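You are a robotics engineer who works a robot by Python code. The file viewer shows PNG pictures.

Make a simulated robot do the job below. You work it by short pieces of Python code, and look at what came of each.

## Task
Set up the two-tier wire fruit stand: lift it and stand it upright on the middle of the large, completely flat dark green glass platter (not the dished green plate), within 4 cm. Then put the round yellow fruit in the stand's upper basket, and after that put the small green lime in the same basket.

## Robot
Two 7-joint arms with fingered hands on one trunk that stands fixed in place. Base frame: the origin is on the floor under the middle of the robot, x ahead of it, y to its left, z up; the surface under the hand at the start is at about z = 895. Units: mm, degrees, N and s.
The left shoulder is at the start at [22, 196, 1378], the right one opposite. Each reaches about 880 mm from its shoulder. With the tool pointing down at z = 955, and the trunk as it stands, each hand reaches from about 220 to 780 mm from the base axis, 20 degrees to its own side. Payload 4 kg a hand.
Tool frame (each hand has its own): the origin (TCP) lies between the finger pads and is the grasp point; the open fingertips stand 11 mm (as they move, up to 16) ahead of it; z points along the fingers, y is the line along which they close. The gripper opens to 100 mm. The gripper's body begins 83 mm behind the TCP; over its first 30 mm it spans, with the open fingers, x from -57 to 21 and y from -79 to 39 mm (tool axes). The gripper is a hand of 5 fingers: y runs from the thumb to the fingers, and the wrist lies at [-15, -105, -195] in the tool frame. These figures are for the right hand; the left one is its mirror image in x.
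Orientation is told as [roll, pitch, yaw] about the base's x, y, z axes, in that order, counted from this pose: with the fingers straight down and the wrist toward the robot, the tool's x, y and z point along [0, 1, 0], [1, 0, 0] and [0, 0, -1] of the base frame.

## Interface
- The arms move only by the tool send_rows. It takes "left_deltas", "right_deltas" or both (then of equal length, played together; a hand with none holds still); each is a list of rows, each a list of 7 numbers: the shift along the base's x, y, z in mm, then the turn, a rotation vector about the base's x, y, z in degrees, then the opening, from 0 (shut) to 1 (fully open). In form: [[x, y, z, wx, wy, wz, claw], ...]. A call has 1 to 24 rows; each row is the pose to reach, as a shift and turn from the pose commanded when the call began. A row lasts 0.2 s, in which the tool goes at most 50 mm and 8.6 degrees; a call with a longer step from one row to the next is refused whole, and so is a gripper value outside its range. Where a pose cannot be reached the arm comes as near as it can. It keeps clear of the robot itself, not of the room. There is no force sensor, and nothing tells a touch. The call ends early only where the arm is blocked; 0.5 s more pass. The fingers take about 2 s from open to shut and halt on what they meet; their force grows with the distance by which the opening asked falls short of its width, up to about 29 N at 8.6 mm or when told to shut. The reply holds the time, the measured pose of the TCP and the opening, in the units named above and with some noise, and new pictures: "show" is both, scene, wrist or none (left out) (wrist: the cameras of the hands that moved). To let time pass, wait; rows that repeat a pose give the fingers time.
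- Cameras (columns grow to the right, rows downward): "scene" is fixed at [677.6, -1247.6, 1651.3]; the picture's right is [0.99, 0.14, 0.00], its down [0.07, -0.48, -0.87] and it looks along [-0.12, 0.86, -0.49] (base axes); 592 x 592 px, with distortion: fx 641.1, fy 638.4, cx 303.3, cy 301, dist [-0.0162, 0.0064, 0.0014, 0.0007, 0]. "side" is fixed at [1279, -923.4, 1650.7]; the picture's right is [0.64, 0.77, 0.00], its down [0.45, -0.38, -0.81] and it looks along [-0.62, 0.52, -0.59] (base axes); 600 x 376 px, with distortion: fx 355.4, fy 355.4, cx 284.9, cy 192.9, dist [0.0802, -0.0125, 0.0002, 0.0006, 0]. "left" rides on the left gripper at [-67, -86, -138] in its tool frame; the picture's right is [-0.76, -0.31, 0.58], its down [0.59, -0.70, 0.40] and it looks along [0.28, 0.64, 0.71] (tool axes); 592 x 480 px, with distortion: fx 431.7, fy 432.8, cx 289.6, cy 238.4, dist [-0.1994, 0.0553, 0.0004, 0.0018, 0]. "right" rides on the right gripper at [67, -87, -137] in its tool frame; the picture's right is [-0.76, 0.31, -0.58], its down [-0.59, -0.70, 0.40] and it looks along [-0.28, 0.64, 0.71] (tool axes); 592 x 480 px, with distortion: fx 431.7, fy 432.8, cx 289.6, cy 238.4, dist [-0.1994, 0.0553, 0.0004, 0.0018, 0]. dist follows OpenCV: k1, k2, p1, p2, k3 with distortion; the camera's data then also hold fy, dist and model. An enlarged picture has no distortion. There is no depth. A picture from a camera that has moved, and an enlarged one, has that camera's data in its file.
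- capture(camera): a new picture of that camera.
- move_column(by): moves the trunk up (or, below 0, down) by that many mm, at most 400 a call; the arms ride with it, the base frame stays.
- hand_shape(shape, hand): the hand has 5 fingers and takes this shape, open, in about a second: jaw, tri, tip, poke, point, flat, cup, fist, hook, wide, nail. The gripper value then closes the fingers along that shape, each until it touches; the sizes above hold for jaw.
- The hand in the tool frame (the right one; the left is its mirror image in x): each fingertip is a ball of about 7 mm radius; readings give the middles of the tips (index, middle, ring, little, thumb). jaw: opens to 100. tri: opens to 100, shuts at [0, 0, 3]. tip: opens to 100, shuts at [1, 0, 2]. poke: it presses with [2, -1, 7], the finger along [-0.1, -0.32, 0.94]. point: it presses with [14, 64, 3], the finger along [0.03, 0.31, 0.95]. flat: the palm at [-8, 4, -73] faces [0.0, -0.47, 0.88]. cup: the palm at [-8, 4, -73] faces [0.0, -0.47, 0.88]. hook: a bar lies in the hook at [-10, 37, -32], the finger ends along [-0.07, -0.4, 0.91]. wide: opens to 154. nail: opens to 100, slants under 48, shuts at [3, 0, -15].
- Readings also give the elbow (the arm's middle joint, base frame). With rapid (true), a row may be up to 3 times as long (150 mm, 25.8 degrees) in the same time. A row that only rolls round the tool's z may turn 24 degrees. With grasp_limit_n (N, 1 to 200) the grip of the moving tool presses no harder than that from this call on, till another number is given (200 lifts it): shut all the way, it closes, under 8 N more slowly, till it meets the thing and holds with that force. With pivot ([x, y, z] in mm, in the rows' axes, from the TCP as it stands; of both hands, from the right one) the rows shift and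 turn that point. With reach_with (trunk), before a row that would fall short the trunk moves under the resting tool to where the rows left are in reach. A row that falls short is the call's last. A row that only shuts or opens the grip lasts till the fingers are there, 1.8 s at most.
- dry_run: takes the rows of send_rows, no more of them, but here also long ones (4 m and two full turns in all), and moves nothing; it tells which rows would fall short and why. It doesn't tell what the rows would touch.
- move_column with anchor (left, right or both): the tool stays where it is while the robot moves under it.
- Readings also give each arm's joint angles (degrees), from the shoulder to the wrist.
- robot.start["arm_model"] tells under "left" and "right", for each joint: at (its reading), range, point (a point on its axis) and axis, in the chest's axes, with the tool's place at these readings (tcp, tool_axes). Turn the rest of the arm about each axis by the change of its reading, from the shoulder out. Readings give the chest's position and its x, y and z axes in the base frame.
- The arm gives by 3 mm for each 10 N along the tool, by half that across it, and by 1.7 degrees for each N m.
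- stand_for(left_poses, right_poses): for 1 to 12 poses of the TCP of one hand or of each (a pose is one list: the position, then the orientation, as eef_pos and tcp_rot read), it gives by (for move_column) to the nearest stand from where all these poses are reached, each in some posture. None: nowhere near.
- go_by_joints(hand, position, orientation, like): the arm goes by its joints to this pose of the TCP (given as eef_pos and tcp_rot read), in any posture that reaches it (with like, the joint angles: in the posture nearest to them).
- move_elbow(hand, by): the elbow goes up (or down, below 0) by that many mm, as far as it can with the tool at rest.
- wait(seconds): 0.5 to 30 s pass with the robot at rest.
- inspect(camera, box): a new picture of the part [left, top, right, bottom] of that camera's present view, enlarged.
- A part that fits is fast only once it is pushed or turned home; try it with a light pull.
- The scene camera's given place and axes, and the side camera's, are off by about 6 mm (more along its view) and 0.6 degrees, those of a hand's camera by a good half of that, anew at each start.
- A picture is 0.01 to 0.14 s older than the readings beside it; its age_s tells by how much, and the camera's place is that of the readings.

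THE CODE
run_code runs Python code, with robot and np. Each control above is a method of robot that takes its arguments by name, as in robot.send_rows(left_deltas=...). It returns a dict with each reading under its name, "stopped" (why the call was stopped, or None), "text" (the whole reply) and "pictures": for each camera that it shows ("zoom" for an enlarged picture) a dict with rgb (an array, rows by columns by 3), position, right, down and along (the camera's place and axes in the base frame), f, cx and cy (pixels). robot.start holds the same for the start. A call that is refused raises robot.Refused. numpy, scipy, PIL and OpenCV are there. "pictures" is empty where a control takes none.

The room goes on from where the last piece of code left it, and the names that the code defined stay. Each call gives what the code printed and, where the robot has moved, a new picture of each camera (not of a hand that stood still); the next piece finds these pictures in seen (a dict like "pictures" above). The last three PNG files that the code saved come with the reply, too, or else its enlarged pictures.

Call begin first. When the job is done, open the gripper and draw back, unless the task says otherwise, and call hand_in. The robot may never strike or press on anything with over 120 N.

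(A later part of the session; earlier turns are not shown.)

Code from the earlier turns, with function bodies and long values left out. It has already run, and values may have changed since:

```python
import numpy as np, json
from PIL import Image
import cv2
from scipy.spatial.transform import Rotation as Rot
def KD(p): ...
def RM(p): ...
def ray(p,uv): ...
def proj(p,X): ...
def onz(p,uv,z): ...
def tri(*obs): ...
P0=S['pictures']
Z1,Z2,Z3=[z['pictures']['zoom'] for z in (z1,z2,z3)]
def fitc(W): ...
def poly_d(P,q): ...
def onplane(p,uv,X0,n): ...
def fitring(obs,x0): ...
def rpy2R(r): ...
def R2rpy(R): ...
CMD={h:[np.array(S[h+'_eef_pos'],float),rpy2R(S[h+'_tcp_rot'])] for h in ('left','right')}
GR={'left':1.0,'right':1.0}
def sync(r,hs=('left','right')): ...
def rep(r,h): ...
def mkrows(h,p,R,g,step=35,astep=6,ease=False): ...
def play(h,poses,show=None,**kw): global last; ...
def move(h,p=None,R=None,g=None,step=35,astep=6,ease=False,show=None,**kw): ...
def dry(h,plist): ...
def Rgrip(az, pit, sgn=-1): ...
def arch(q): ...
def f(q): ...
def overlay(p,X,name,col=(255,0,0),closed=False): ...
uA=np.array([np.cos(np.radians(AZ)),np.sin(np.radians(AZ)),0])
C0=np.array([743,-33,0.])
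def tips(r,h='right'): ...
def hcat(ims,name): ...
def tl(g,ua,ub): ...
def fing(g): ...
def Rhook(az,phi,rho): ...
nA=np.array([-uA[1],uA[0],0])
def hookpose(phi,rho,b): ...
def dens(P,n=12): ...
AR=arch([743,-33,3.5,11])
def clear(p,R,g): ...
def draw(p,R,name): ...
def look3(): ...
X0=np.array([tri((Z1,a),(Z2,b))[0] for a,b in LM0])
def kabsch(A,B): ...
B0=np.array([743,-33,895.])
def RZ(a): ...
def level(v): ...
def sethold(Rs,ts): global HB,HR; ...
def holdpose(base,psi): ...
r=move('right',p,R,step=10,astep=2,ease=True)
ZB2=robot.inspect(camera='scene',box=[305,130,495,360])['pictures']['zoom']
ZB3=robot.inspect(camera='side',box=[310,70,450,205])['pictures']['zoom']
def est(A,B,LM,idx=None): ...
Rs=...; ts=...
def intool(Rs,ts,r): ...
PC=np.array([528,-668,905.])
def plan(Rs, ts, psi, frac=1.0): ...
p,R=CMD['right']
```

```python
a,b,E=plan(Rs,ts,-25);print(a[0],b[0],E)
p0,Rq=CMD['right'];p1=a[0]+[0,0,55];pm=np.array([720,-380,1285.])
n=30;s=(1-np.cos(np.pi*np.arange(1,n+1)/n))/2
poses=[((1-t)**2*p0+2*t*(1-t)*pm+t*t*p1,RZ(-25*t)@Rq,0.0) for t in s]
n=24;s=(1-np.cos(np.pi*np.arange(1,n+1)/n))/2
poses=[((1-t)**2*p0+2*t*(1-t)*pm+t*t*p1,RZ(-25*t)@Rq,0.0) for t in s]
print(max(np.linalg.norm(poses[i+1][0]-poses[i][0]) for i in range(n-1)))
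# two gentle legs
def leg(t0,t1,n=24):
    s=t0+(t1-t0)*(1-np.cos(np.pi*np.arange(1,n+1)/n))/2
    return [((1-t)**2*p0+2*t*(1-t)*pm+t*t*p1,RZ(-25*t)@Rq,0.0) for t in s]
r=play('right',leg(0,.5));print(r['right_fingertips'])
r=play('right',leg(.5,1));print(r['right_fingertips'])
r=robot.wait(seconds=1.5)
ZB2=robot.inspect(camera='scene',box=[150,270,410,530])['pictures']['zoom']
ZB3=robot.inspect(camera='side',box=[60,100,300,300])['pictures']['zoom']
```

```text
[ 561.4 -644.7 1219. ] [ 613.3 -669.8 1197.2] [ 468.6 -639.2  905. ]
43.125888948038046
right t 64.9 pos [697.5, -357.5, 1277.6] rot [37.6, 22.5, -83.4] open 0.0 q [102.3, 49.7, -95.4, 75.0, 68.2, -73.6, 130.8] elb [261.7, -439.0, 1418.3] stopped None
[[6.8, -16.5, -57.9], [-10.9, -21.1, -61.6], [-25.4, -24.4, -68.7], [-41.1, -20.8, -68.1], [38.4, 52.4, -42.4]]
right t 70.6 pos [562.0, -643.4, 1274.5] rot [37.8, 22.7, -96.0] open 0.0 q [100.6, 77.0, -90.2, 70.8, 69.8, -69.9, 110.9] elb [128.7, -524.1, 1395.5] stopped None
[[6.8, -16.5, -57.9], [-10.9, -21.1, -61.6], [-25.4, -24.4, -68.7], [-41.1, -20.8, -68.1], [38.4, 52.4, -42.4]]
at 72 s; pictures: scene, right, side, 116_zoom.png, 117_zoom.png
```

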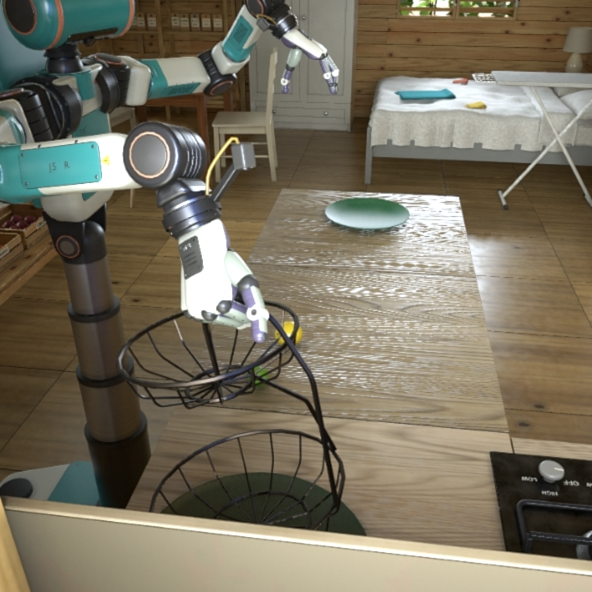

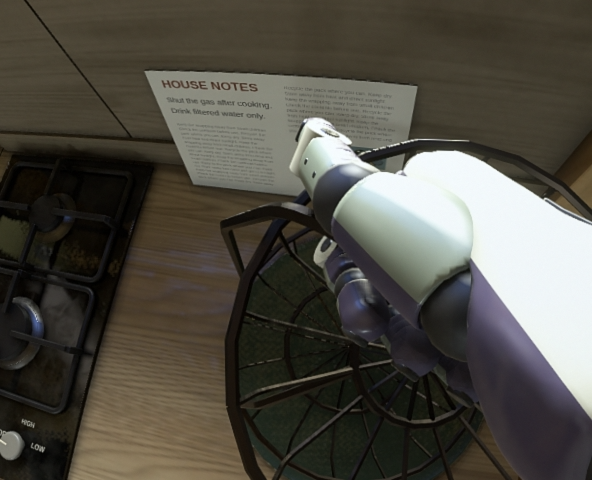

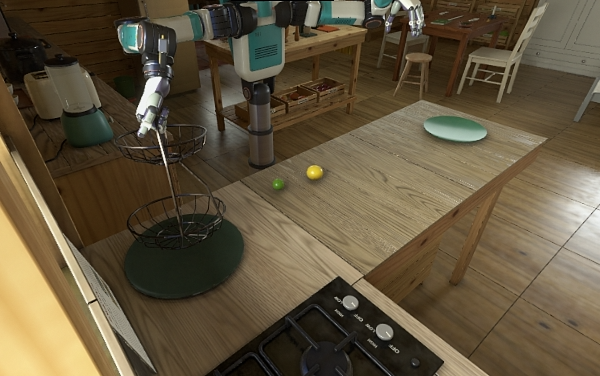

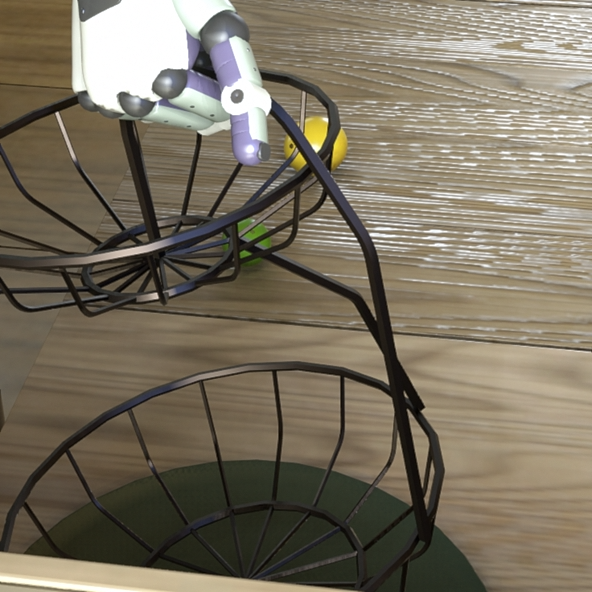

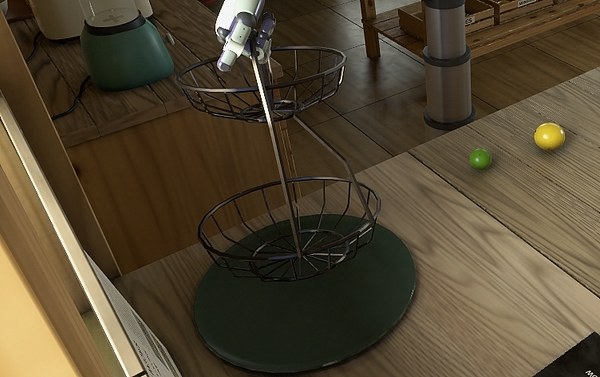

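```python
ZB4=robot.inspect(camera='side',box=[115,180,245,265])['pictures']['zoom']
ZB5=robot.inspect(camera='side',box=[100,110,230,195])['pictures']['zoom']
def bright(p,name,gam=0.55):
    Image.fromarray((255*(p['rgb']/255.)**gam).astype(np.uint8)).save(name)
bright(ZB4,'o1.png');bright(ZB5,'o2.png')
```

```text
at 72 s; pictures: o1.png, o2.png
```

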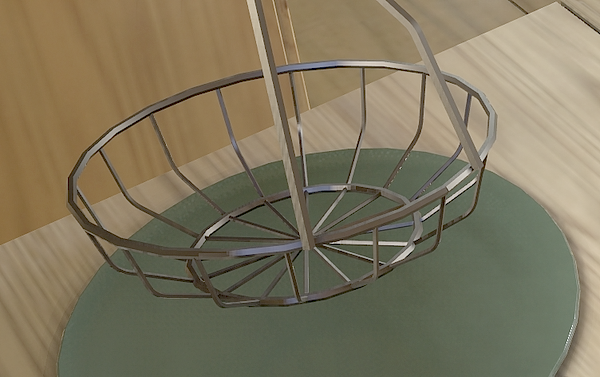

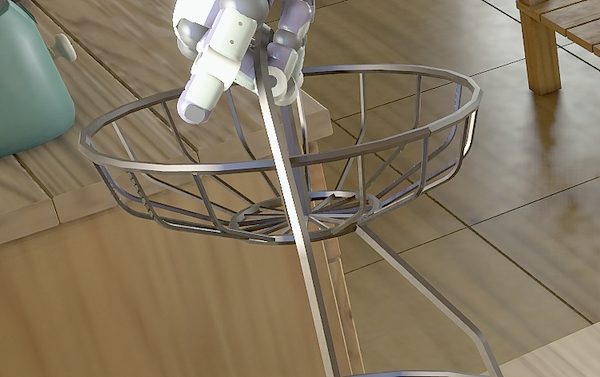

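```python
def est2(obs,idx):
    X1=[]
    for o in obs:
        X,e=tri(*o);X1.append(X);print(X,e)
    Rs,ts,e=kabsch(X0[idx],np.array(X1))
    print('res',e,'axis',np.round(Rs[:,2],3).tolist(),'tilt',np.degrees(np.arccos(Rs[2,2])),'az',np.degrees(np.arctan2(*(Rs@uA)[1::-1])))
    print('base',Rs@B0+ts,'apex',Rs@(C0+38*uA+[0,0,1234])+ts);return Rs,ts
Rs_old,ts_old=Rs,ts
Rs,ts=est2([((ZB2,(247,582)),(ZB4,(306,243))),((ZB2,(157,262)),(ZB5,(305,214))),((ZB2,(426,541)),(ZB4,(309,247))),((ZB2,(369,246)),(ZB5,(297,228))),((ZB2,(420,408)),(ZB4,(478,167)))],[0,1,2,3,4])
print('predicted base',CMD['right'][0]+RZ(-25)@(Rs_old@B0+ts_old-p0))
print('plan',plan(Rs,ts,0))
```

```text
[ 535.9 -670.5  974.8] [2.9 2.9]
[ 490.  -649.5 1188.5] [0.5 0.5]
[ 641.3 -706.1 1065.4] [0.9 0.9]
[ 608.1 -697.1 1249.1] [2.5 2.5]
[ 627.4 -592.9 1052.2] [1.5 1.5]
res [0.3 4.6 2.  9.1 3.4] axis [-0.201, 0.1, 0.975] tilt 12.951836102612445 az -21.11513228083298
base [ 537.4 -674.8  972.4] apex [ 503.9 -654.4 1311.3]
predicted base [ 526.9 -667.5  972.4]
plan ((array([ 550.5, -637.1, 1221.4]), array([[ 0.8, -0.1,  0.6],
       [-0.3, -0.9,  0.2],
       [ 0.6, -0.4, -0.7]])), (array([ 612.4, -667.9, 1197.1]), array([[ 0.9, -0.2,  0.5],
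       [-0.4, -0.9,  0.3],
       [ 0.4, -0.5, -0.8]])), array([ 468.9, -638.6,  905. ]))
at 72 s; pictures: none, as the robot has not moved
```

```python
Rc=CMD['right'][1].copy();pT=np.array([555,-641,1220.])
r=move('right',pT+[0,0,16],step=5,ease=True)
def gray(p): return cv2.cvtColor(p['rgb'],cv2.COLOR_RGB2GRAY)
def snap(): return robot.inspect(camera='side',box=[115,190,245,275])['pictures']['zoom'],robot.capture(camera='right')['pictures']['right']
def shift(a,b,box):
    x0,y0,x1,y1=box;t=gray(a)[y0:y1,x0:x1];m=cv2.matchTemplate(gray(b)[y0-20:y1+20,x0-20:x1+20],t,cv2.TM_CCOEFF_NORMED);_,v,_,l=cv2.minMaxLoc(m);return l[0]-20,l[1]-20,round(v,2)
s0=snap();SN=[s0]
for dz in (10,5,0):
    r=move('right',pT+[0,0,dz],step=3);s1=snap();SN.append(s1)
    print(dz,'wrist: bar',shift(s0[1],s1[1],(215,200,290,280)),'rim',shift(s0[1],s1[1],(220,370,330,450)),r['right_fingertips'][0])
bright(SN[0][0],'o1.png');bright(SN[-2][0],'o2.png');bright(SN[-1][0],'o3.png')
```

```text
right t 75.0 pos [555.2, -640.6, 1235.2] rot [37.8, 22.9, -96.0] open 0.0 q [96.2, 79.1, -91.1, 74.1, 69.2, -65.4, 114.2] elb [114.7, -526.2, 1384.0] stopped None
right t 75.8 pos [554.4, -639.4, 1231.1] rot [37.8, 22.9, -96.0] open 0.0 q [95.5, 79.3, -91.3, 74.4, 69.1, -64.7, 114.6] elb [115.1, -529.7, 1385.7] stopped None
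10 wrist: bar (-1, 0, 0.97) rim (-1, 0, 0.96) [6.8, -16.5, -57.9]
right t 76.6 pos [555.3, -638.7, 1224.2] rot [37.8, 22.9, -96.0] open 0.0 q [94.9, 79.3, -91.4, 74.4, 69.1, -63.9, 114.9] elb [118.6, -524.4, 1383.9] stopped None
5 wrist: bar (-2, 1, 0.95) rim (-2, 2, 0.95) [6.8, -16.5, -57.9]
right t 77.2 pos [555.5, -640.9, 1220.3] rot [37.7, 22.9, -96.0] open 0.0 q [94.4, 79.3, -91.6, 74.4, 69.1, -63.4, 115.2] elb [115.9, -527.3, 1380.8] stopped None
0 wrist: bar (0, 0, 0.95) rim (-1, 1, 0.96) [6.8, -16.5, -57.9]
at 77 s; pictures: scene, right, side, o1.png, o2.png, o3.png
```

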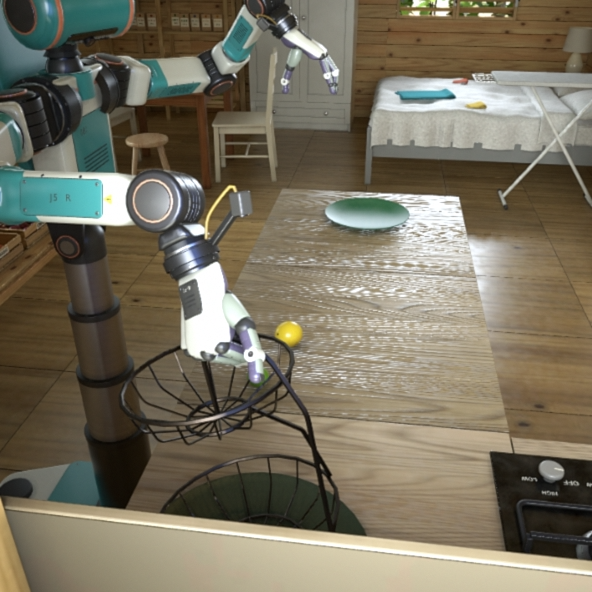

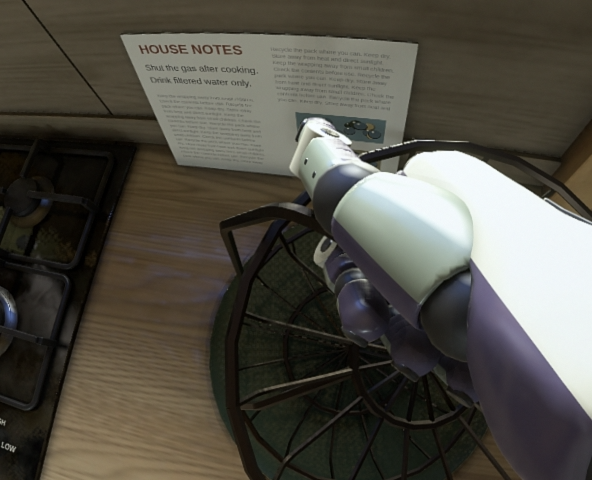

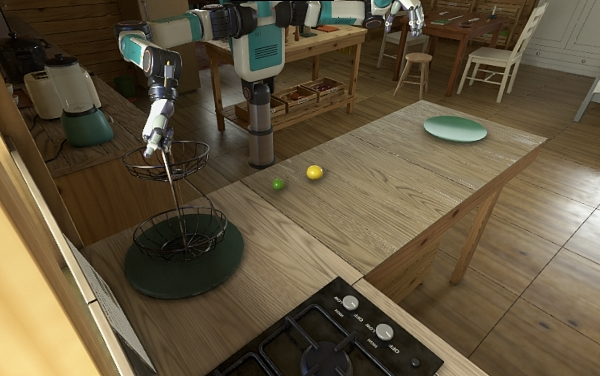

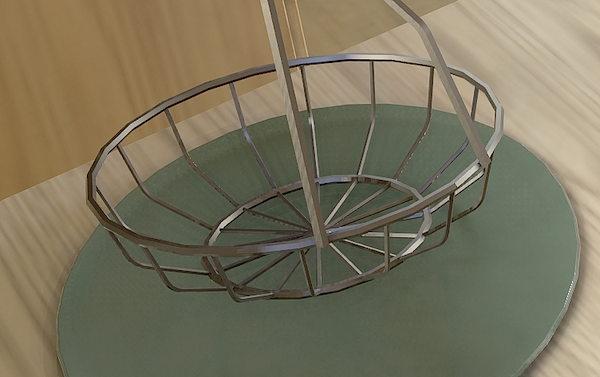

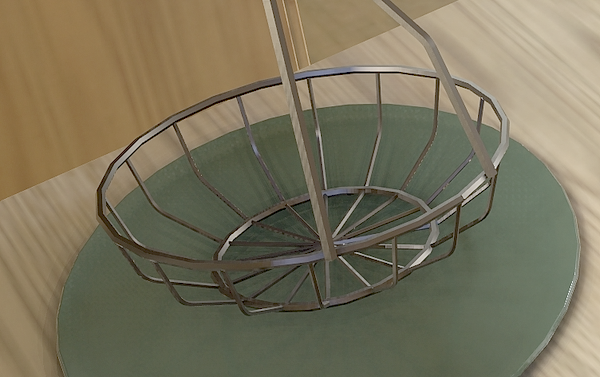

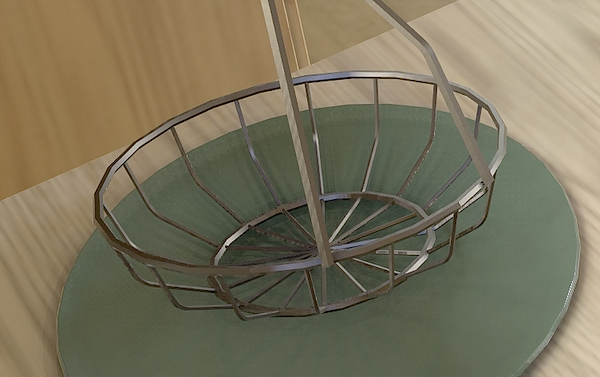

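```python
v=np.array([-0.187,0.090,0.978]);v/=np.linalg.norm(v);rvL=Rot.from_matrix(level(v)).as_rotvec();E=np.array([468,-638,903.]);pT2=pT+[0,0,-2]
def rock(t): L=Rot.from_rotvec(rvL*t).as_matrix();return (E+L@(pT2-E),L@Rc,0.0)
print(rock(1)[0])
r=play('right',[rock(0)]+[rock(t) for t in np.linspace(0.05,0.5,10)]);print(r['right_fingertips'])
s1=snap();print('wrist: bar',shift(s0[1],s1[1],(215,200,290,280)),'rim',shift(s0[1],s1[1],(220,370,330,450)))
bright(s1[0],'o1.png')
```

```text
[ 612.4 -668.6 1194.6]
right t 79.9 pos [584.6, -653.0, 1209.4] rot [31.9, 24.7, -98.4] open 0.0 q [93.2, 69.3, -90.4, 56.6, 75.0, -66.1, 105.2] elb [172.9, -508.4, 1385.1] stopped None
[[6.8, -16.5, -57.9], [-10.9, -21.1, -61.6], [-25.4, -24.4, -68.7], [-41.1, -20.8, -68.1], [38.4, 52.4, -42.4]]
wrist: bar (-1, -1, 0.89) rim (-2, -1, 0.89)
at 80 s; pictures: scene, right, side, o1.png
```

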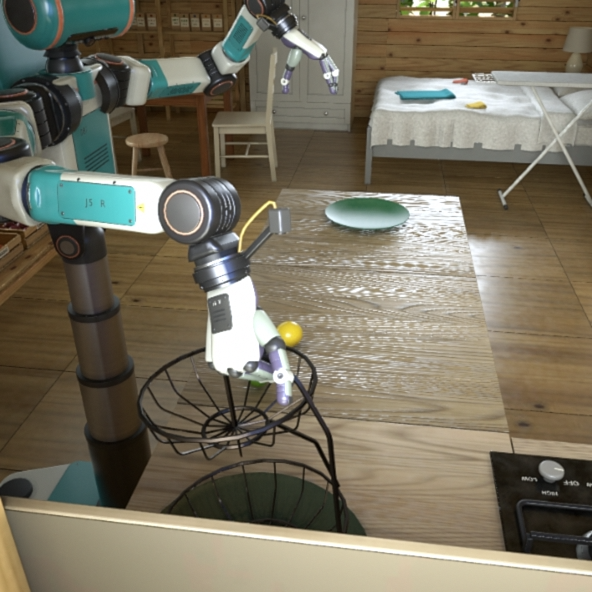

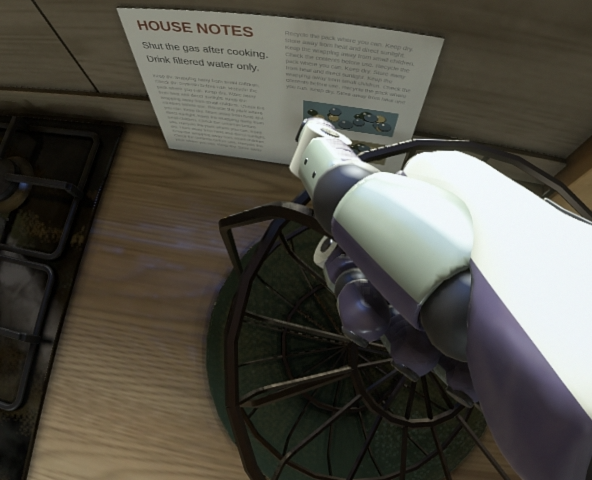

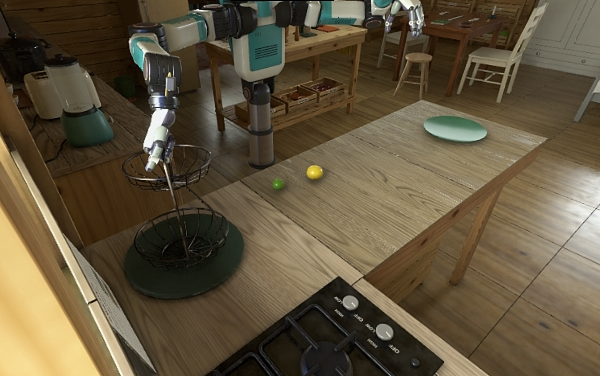

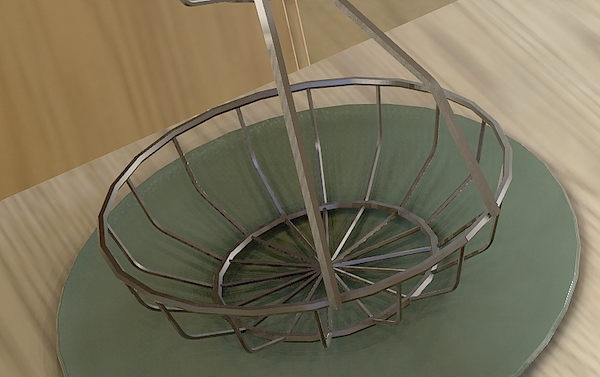

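```python
r=play('right',[rock(t) for t in np.linspace(0.54,0.96,12)]);print(r['right_fingertips'])
r=robot.wait(seconds=1);rep(r,'right')
s1=snap();print('wrist: bar',shift(s0[1],s1[1],(215,200,290,280)),'rim',shift(s0[1],s1[1],(220,370,330,450)))
ZC1=robot.inspect(camera='scene',box=[150,330,380,560])['pictures']['zoom']
ZC2=robot.inspect(camera='side',box=[110,195,255,290])['pictures']['zoom']
ZC3=robot.inspect(camera='side',box=[105,135,235,220])['pictures']['zoom']
bright(ZC1,'o1.png',.7);bright(ZC2,'o2.png');bright(ZC3,'o3.png')
```

```text
right t 82.8 pos [610.3, -667.2, 1196.7] rot [25.5, 26.2, -101.1] open 0.0 q [92.1, 52.8, -87.9, 24.3, 80.7, -69.0, 87.3] elb [254.2, -450.3, 1384.9] stopped None
[[6.8, -16.5, -57.9], [-10.9, -21.1, -61.6], [-25.4, -24.4, -68.7], [-41.1, -20.8, -68.1], [38.4, 52.4, -42.4]]
right t 83.8 pos [610.1, -667.5, 1196.8] rot [25.5, 26.1, -101.1] open 0.0 q [92.1, 52.8, -88.0, 24.4, 80.7, -68.9, 87.4] elb [254.2, -450.3, 1384.9] stopped None
wrist: bar (-2, 0, 0.81) rim (-3, 0, 0.83)
at 84 s; pictures: scene, right, side, o1.png, o2.png, o3.png
```

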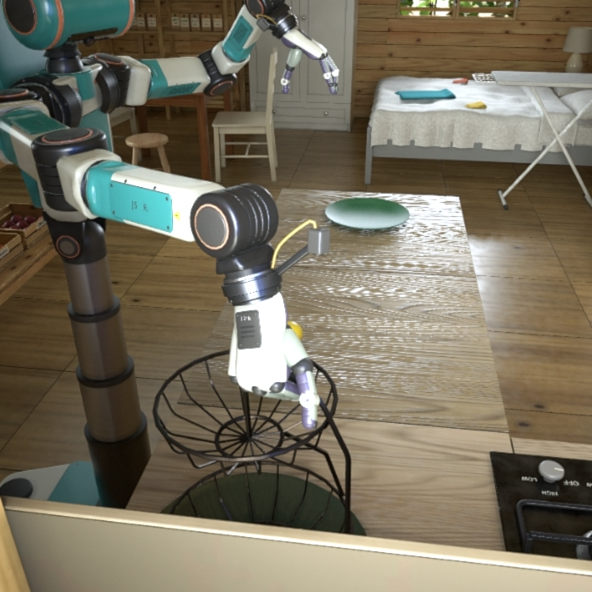

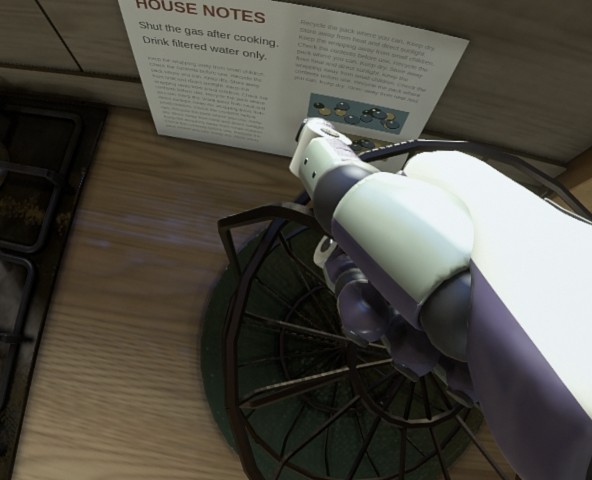

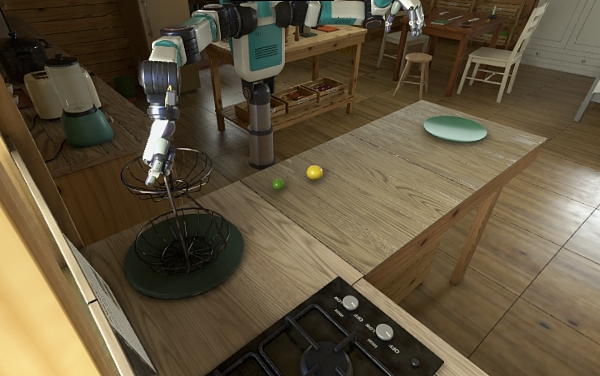

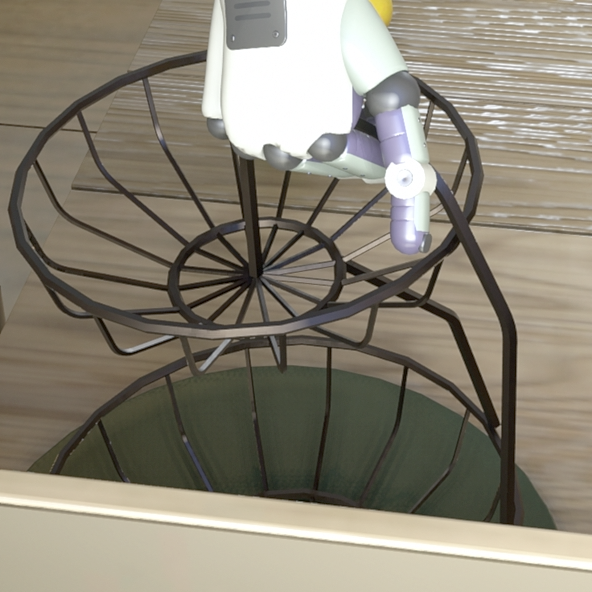

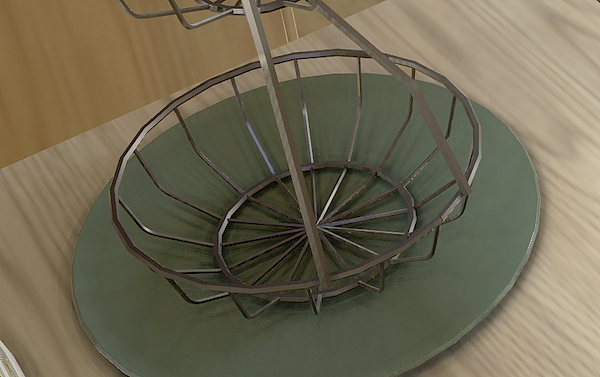

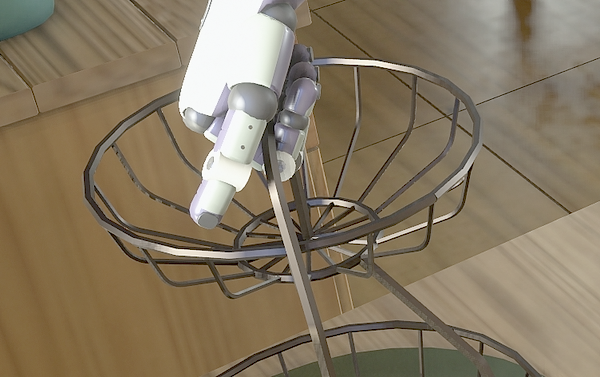

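```python
print('up',tri((ZC1,(255,274)),(ZC3,(307,236))))
print('knee',tri((ZC1,(509,328)),(ZC3,(310,315))))
print('2nd foot',tri((ZC1,(495,424)),(ZC2,(467,190))))
for z in (905,910,915,920): print(z,onz(ZC2,(314,227),z),onz(ZC2,(325,287),z+62))
print(onz(Z2,(267,304),899),onz(Z2,(386,303),963),onz(Z2,(298,139),1122))
print(onz(ZC3,(307,236),1132),onz(ZC1,(255,274),1132),onz(Z1,(274,211),1122))
```

```text
up (array([ 528.2, -665.7, 1125.4]), array([1.7, 1.7]))
knee (array([ 650.6, -717.4, 1161.8]), array([3.2, 3.2]))
2nd foot (array([ 640.7, -596.8,  973.5]), array([0.9, 0.9]))
905 [ 538.3 -670.5  905. ] [ 652.3 -711.   967. ]
910 [ 543.3 -672.2  910. ] [ 656.8 -712.6  972. ]
915 [ 548.3 -673.9  915. ] [ 661.4 -714.1  977. ]
920 [ 553.2 -675.6  920. ] [ 666.  -715.7  982. ]
[740.7 -31.3 899. ] [869.2  -5.8 963. ] [ 740.1  -35.  1122. ]
[ 540.  -670.6 1132. ] [ 529.2 -670.7 1132. ] [ 739.1  -31.6 1122. ]
at 84 s; pictures: none, as the robot has not moved
```

```python
p,R=CMD['right']
r=play('right',[(p,R,g) for g in (0.08,0.16,0.25,0.25)]);print(r['right_fingertips'])
r=play('right',[(p,R,g) for g in (0.35,0.5,0.65,0.8,1.0,1.0)]);print(r['right_fingertips'])
ZC1=robot.inspect(camera='scene',box=[150,330,380,560])['pictures']['zoom']
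ZC2=robot.inspect(camera='side',box=[110,195,255,290])['pictures']['zoom']
ZC3=robot.inspect(camera='side',box=[105,135,235,220])['pictures']['zoom']
bright(ZC1,'o1.png',.7);bright(ZC2,'o2.png');bright(ZC3,'o3.png')
```

```text
right t 85.8 pos [610.1, -667.6, 1195.6] rot [25.5, 26.2, -101.1] open 10.0 q [92.0, 52.4, -87.8, 23.3, 80.8, -68.9, 86.8] elb [256.3, -448.1, 1382.4] stopped None
[[6.0, 0.4, -27.7], [-10.2, 1.0, -22.7], [-26.4, -3.2, -28.1], [-42.5, -5.0, -39.4], [49.4, 48.2, -39.9]]
right t 88.2 pos [610.1, -667.5, 1195.7] rot [25.5, 26.3, -101.2] open 39.7 q [92.0, 52.4, -87.8, 23.3, 80.8, -68.9, 86.8] elb [256.3, -448.1, 1382.4] stopped None
[[8.5, 41.1, -9.6], [-10.0, 44.7, -4.3], [-29.7, 38.4, -8.9], [-47.8, 27.9, -22.6], [49.4, 48.2, -39.9]]
at 88 s; pictures: scene, right, side, o1.png, o2.png, o3.png
```

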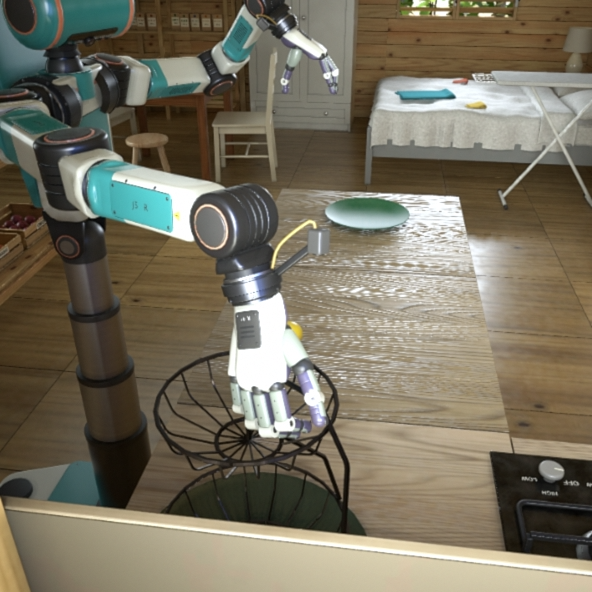

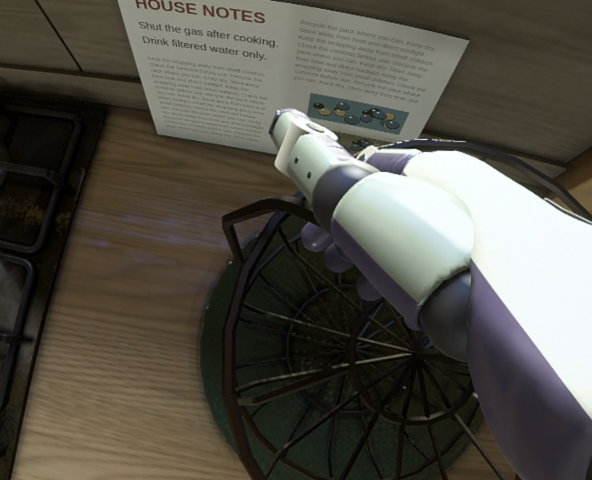

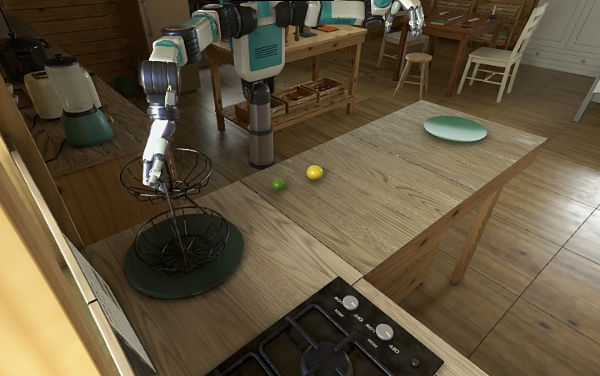

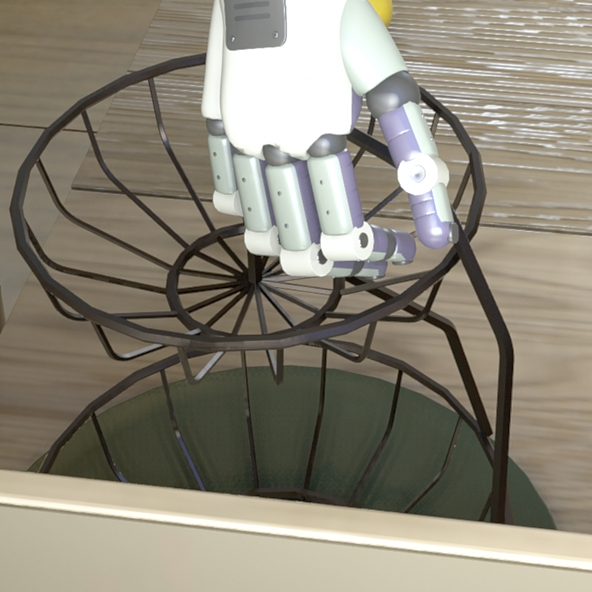

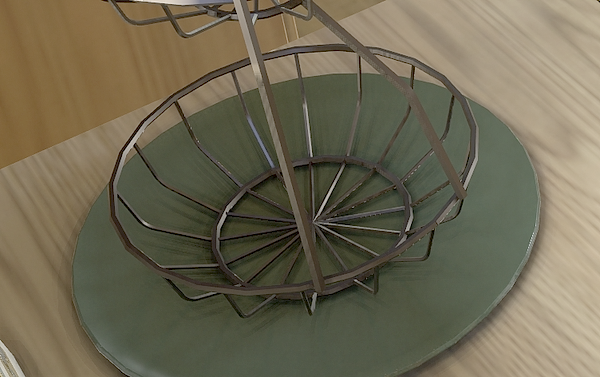

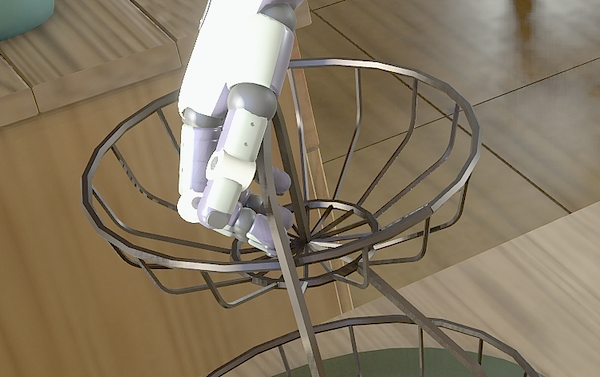

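```python
print('up',tri((ZC1,(254,282)),(ZC3,(305,242))),onz(ZC3,(305,242),1128),onz(ZC1,(254,282),1128))
print('knee',tri((ZC1,(506,344)),(ZC3,(304,323))))
print('low',onz(ZC2,(312,224),905),'foot',onz(ZC2,(319,289),968))
Q1=[530,-671,7,-22];A1=arch(Q1);overlay(seen['right'],A1,'o1.png');overlay(ZC1,A1,'o2.png');overlay(ZC3,A1,'o3.png')
a1=np.radians(-22);u1=np.array([np.cos(a1),np.sin(a1),0]);n1=np.array([-u1[1],u1[0],0]);C1=np.array([530,-671,0.])
T=tips(r)-C1;print(np.c_[T@u1,T@n1,T[:,2]])
p,R=CMD['right']
for F in fing(1.): W=p+F@R.T-C1;print(np.c_[W@u1,W@n1,W[:,2]].tolist().__repr__()[:0],np.round(np.c_[W@u1,W@n1,W[:,2]]).tolist())
```

```text
up (array([ 528. , -667.5, 1121.9]), array([1.8, 1.8])) [ 539.  -672.1 1128. ] [ 528.8 -671.8 1128. ]
knee (array([ 649.6, -721.4, 1157.2]), array([4., 4.]))
low [ 534.7 -670.2  905. ] foot [ 652.2 -715.1  968. ]
[[  84.4   -7.6 1188.5]
 [  69.7   -8.  1175.5]
 [  48.9   -4.2 1174.4]
 [  25.7   -1.1 1183.2]
 [ 112.7  -29.  1225.7]]
 [[62.0, -27.0, 1251.0], [76.0, -37.0, 1212.0], [81.0, -21.0, 1198.0], [84.0, -8.0, 1189.0]]
 [[42.0, -32.0, 1241.0], [58.0, -38.0, 1200.0], [66.0, -21.0, 1184.0], [70.0, -7.0, 1173.0]]
 [[21.0, -28.0, 1234.0], [38.0, -37.0, 1198.0], [46.0, -19.0, 1183.0], [51.0, -5.0, 1173.0]]
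 [[3.0, -21.0, 1235.0], [15.0, -29.0, 1201.0], [22.0, -15.0, 1190.0], [26.0, -3.0, 1182.0]]
at 88 s; pictures: o1.png, o2.png, o3.png
```

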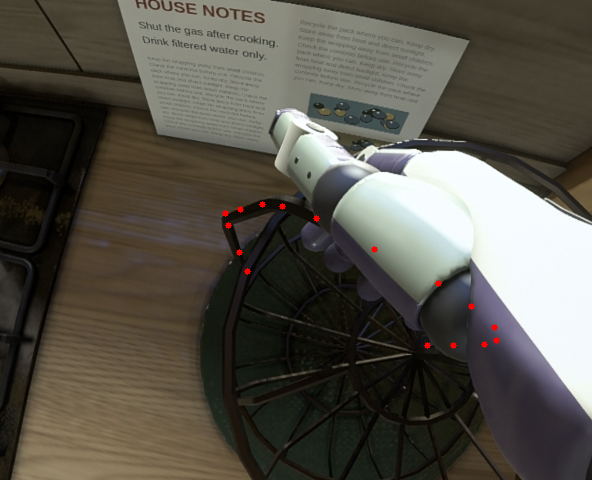

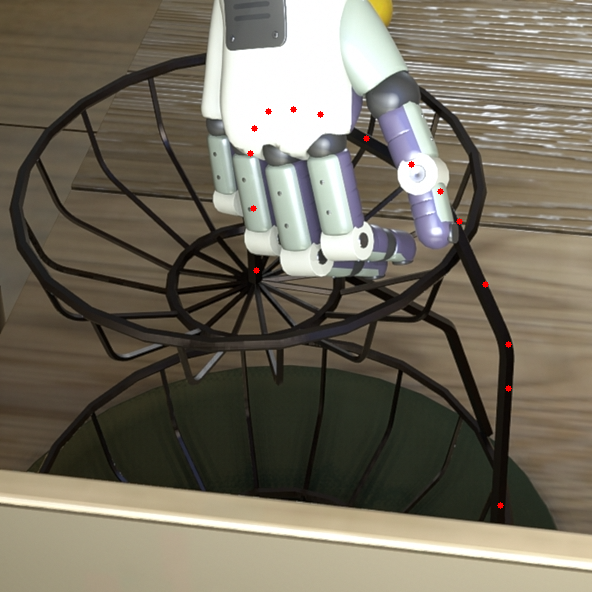

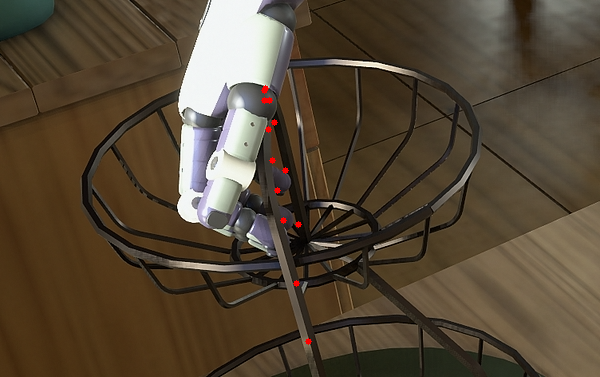

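```python
p,R=CMD['right']
r=move('right',p-24*n1-6*u1+[0,0,7],step=5)
bright(robot.inspect(camera='side',box=[105,135,235,220])['pictures']['zoom'],'o1.png')
p,R=CMD['right']
r=move('right',p-12*u1+[0,0,35],step=6)
bright(robot.inspect(camera='side',box=[105,135,235,220])['pictures']['zoom'],'o2.png')
```

```text
right t 89.8 pos [594.9, -688.0, 1203.1] rot [25.5, 26.3, -101.2] open 39.7 q [92.7, 52.8, -86.7, 19.8, 81.0, -69.2, 82.4] elb [254.6, -451.8, 1387.6] stopped None
right t 91.4 pos [583.3, -682.8, 1237.7] rot [25.5, 26.2, -101.2] open 39.7 q [96.7, 58.6, -87.1, 31.5, 77.6, -73.9, 88.0] elb [228.8, -473.6, 1404.2] stopped None
at 91 s; pictures: scene, right, side, o1.png, o2.png
```

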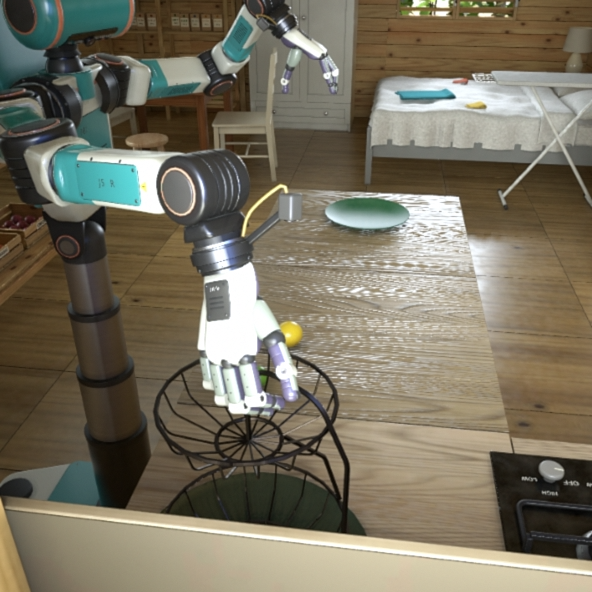

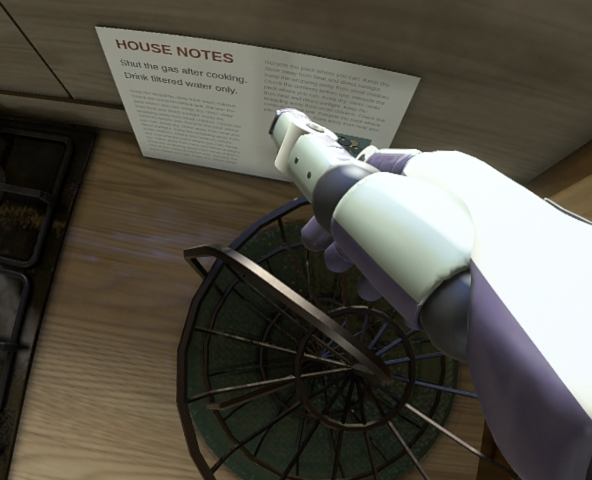

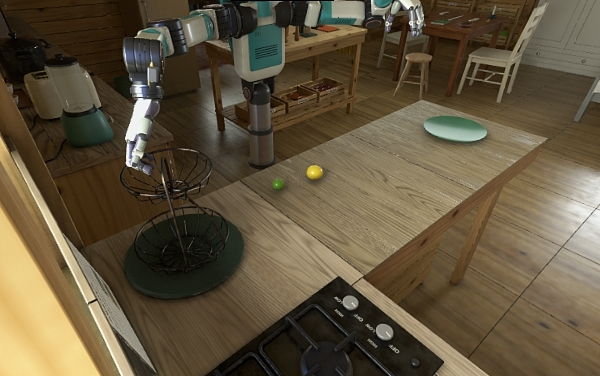

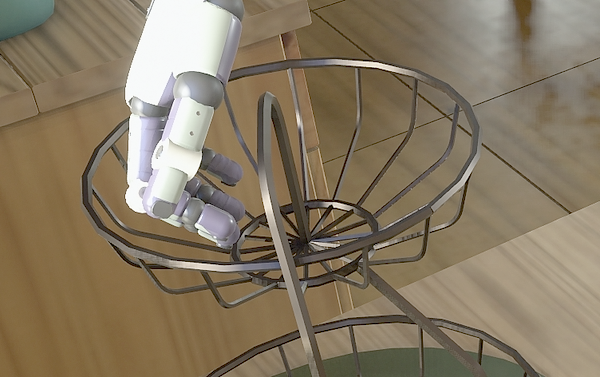

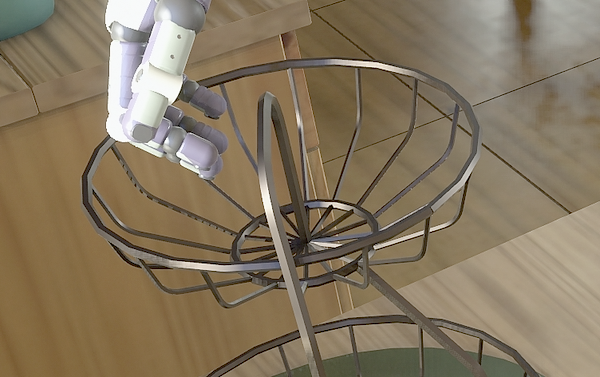

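```python
R4=seen['right']
p,R=CMD['right']
r=move('right',p-35*u1+[0,0,95],step=15)
r=move('right',[440,-610,1345],rpy2R([10,5,-70]),step=25,astep=5)
r=robot.hand_shape(shape='jaw',hand='right');GR['right']=1.0
zz=robot.inspect(camera='right',box=[0,120,340,460]);ZR1=zz['pictures']['zoom']
ZC2=robot.inspect(camera='side',box=[105,130,265,305])['pictures']['zoom']
```

```text
right t 93.3 pos [551.3, -671.0, 1333.3] rot [25.5, 26.3, -101.2] open 39.7 q [110.1, 64.1, -90.4, 43.4, 74.2, -85.5, 91.9] elb [189.5, -488.0, 1435.9] stopped None
right t 95.6 pos [441.3, -609.0, 1345.4] rot [10.3, 4.8, -70.4] open 39.7 q [115.5, 84.7, -89.0, 89.1, 63.1, -96.9, 70.6] elb [76.9, -535.2, 1403.1] stopped None
at 96 s; pictures: scene, right, side, 160_zoom.png, 161_zoom.png
```

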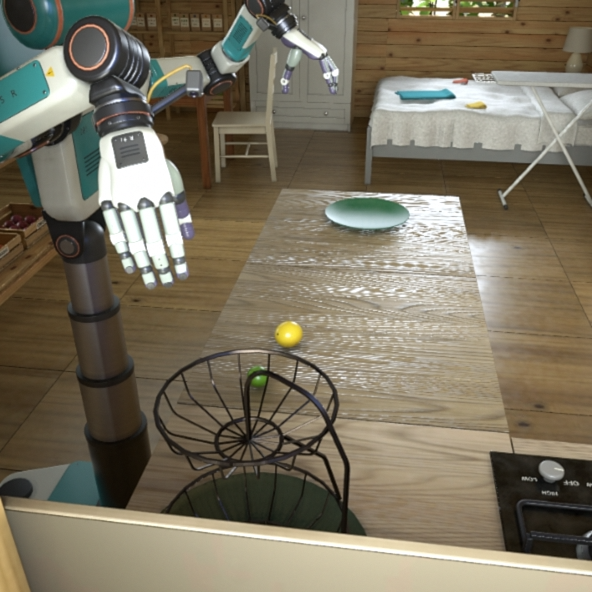

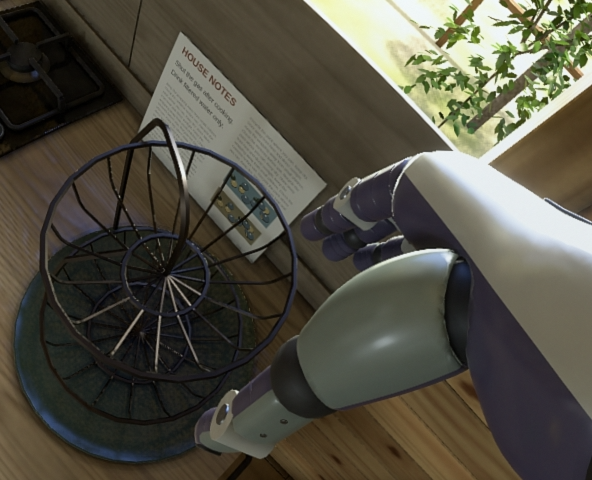

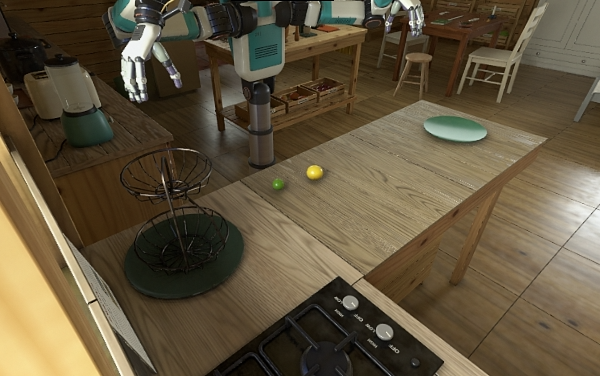

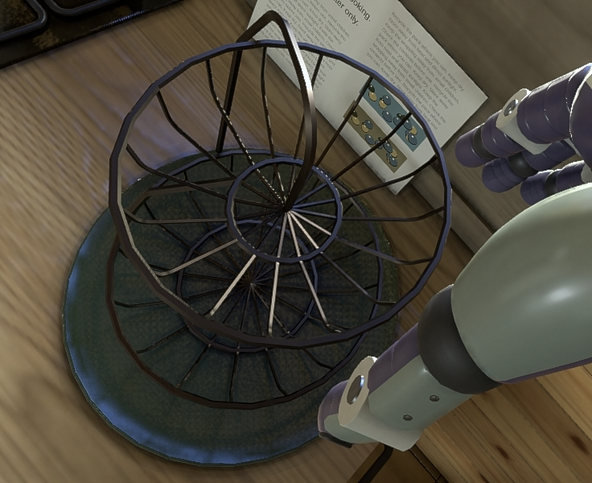

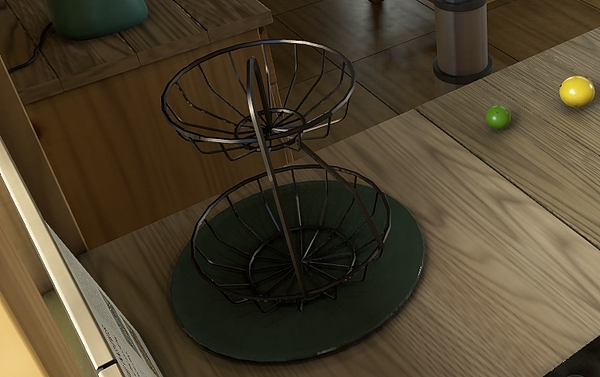

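```python
print('low',onz(ZR1,(250,281),907),'up',tri((ZR1,(287,209)),(ZC3,(305,242)),(ZC1,(254,282)),(R4,(358,369))))
print('platter',fitc(np.array([onz(ZR1,u,905) for u in [(63,330),(68,275),(90,222),(150,170),(215,148),(75,375),(105,420),(155,453),(220,465),(280,455),(398,265),(375,210)]])))
print('rim',fitring([(ZR1,[(114,195),(128,125),(180,67),(250,44),(320,52),(385,83),(430,135),(448,205),(430,280),(375,323),(290,343),(210,325),(145,275)]),(ZC1,[(17,210),(45,135),(120,82),(195,58),(455,120),(478,185),(440,255),(350,318),(230,345),(130,328),(50,280)]),(ZC3,[(86,185),(115,128),(290,63),(390,66),(455,95),(476,135),(450,190),(370,240),(260,266),(160,258),(105,225)])],[530,-670,1190,104]))
r=move('right',[420,-330,1300],rpy2R([0,0,-20]),step=30,astep=5)
r=move('right',[430,-260,1130],rpy2R([0,0,0]),step=30,astep=5)
```

```text
low [ 533.  -671.6  907. ] up (array([ 529.3, -668.6, 1123.7]), array([2.2, 2.2, 1.8, 2.1]))
platter (array([ 528.1, -672.2,  168.1]), array([-0.3, -0.7,  1.7, -0.2, -1.1, -0.3,  0.4,  0.5, -0.2, -0.4, -0.3,  1. ]))
rim (array([ 529.4, -668.5, 1183.7,  104.2]), array([-1.4, -1.1,  0.7,  1.4, -0.1,  1.2,  1. ,  0.3,  3.1, -0.9, -1.8, -1.7, -1.1,  0.7,  3.4,  4. ,  4.5,  1.9, -1.2, -6.5, -4.7, -0.9, -1.5, -1.2, -1.3,
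       -0.1, -4.3, -3. , -1.8, -0.1,  2. ,  3.9,  4.8,  2.9, -1.2]))
right t 99.2 pos [419.5, -329.4, 1300.0] rot [0.0, -0.2, -20.1] open 99.9 q [111.7, 80.6, -89.6, 130.2, 71.7, -90.4, 67.2] elb [101.3, -529.6, 1412.2] stopped None
right t 101.0 pos [429.4, -259.3, 1130.3] rot [-0.1, -0.1, 0.1] open 99.9 q [92.5, 76.4, -104.3, 133.6, 47.2, -63.6, 68.6] elb [130.6, -524.1, 1379.7] stopped None
at 101 s; pictures: scene, right, side
```

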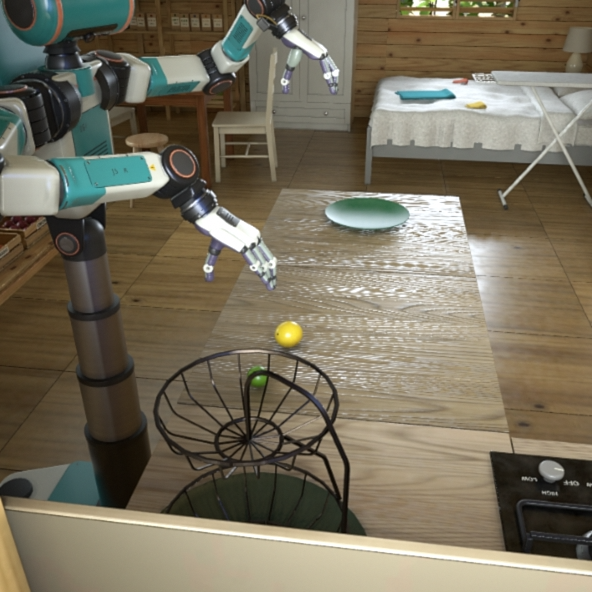

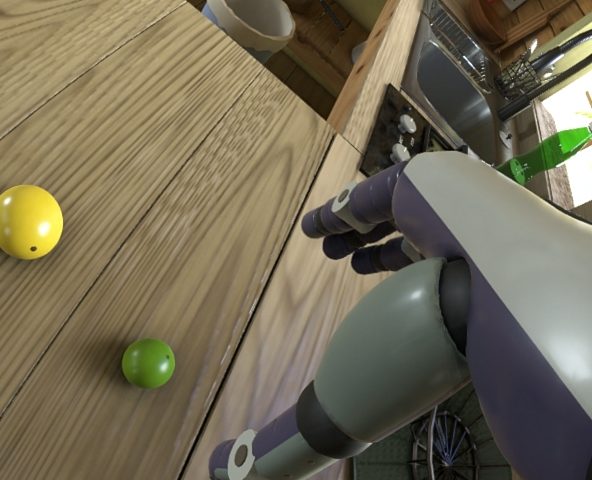

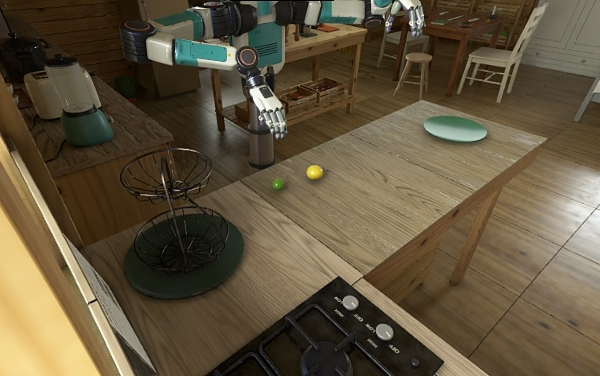

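```python
V1=seen['right']
r=move('right',[470,-130,1100],rpy2R([0,0,0]),step=30)
V2=robot.capture(camera='right')['pictures']['right']
def blob(p,seed,kind):
    hsv=cv2.cvtColor(p['rgb'],cv2.COLOR_RGB2HSV)
    m=((hsv[...,0]>=18)&(hsv[...,0]<=34)&(hsv[...,1]>165)&(hsv[...,2]>70)) if kind=='y' else ((hsv[...,0]>=33)&(hsv[...,0]<=65)&(hsv[...,1]>120)&(hsv[...,2]>30))
    m=cv2.morphologyEx(m.astype(np.uint8),cv2.MORPH_OPEN,np.ones((3,3)))
    cs,_=cv2.findContours(m,cv2.RETR_EXTERNAL,cv2.CHAIN_APPROX_NONE)
    cs=[c for c in cs if cv2.contourArea(c)>40]
    c=min(cs,key=lambda c:np.linalg.norm(c[:,0].mean(0)-seed))[:,0]
    H,W=m.shape;return c[(c[:,0]>1)&(c[:,1]>1)&(c[:,0]<W-2)&(c[:,1]<H-2)]
def cone(p,c):
    D=np.array([ray(p,u)[1] for u in c[::2].astype(float)]);x=np.linalg.lstsq(D,np.ones(len(D)),rcond=None)[0];n=np.linalg.norm(x)
    return x/n,np.arccos(1/n),np.degrees(np.arccos(np.clip(D@x/n,-1,1)))
def sph(views,guess,kind):
    A=np.zeros((3,3));b=np.zeros(3);cs=[]
    for p in views:
        d,al,aa=cone(p,blob(p,proj(p,guess)[0],kind));o=np.array(p['position']);M=np.eye(3)-np.outer(d,d);A+=M;b+=M@o;cs.append((o,d,al,aa))
    X=np.linalg.solve(A,b)
    for o,d,al,aa in cs:
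        L=np.linalg.norm(X-o);print('  r',round(L*np.sin(al),1),'min/max',round(L*np.sin(np.radians(aa.min())),1),round(L*np.sin(np.radians(aa.max())),1),'miss',round(np.linalg.norm(np.cross(X-o,d)),1),'on table',o+d*(o[2]-895)/(np.sin(al)-d[2]))
    return X
LEM=sph([V1,V2,P0['scene'],P0['side']],[485,-109,922],'y');print(LEM)
LIM=sph([V1,P0['scene'],P0['side']],[456,-265,918],'g');print(LIM)
```

```text
right t 102.6 pos [470.2, -129.0, 1101.1] rot [0.0, -0.1, 0.0] open 99.9 q [86.5, 49.7, -102.8, 125.3, 40.8, -73.1, 86.5] elb [264.8, -441.1, 1363.9] stopped None
  r 23.3 min/max 5.7 29.3 miss 4.4 on table [ 496.2 -115.2  918.7]
  r 26.3 min/max 12.7 30.4 miss 3.5 on table [ 491.8 -111.1  921.4]
  r 24.7 min/max 22.3 27.1 miss 6.3 on table [ 482.7 -105.8  919.9]
  r 20.7 min/max 5.0 26.7 miss 3.2 on table [ 486.4 -109.9  915.9]
[ 490.1 -114.1  923.3]
  r 20.9 min/max 19.5 22.1 miss 4.1 on table [ 455.5 -261.4  916. ]
  r 18.9 min/max 16.7 20.9 miss 3.4 on table [ 446.5 -257.   914.1]
  r 19.1 min/max 17.4 21.2 miss 2.5 on table [ 448.6 -263.   914.2]
[ 451.2 -263.   917.8]
at 103 s; pictures: scene, right, side
```

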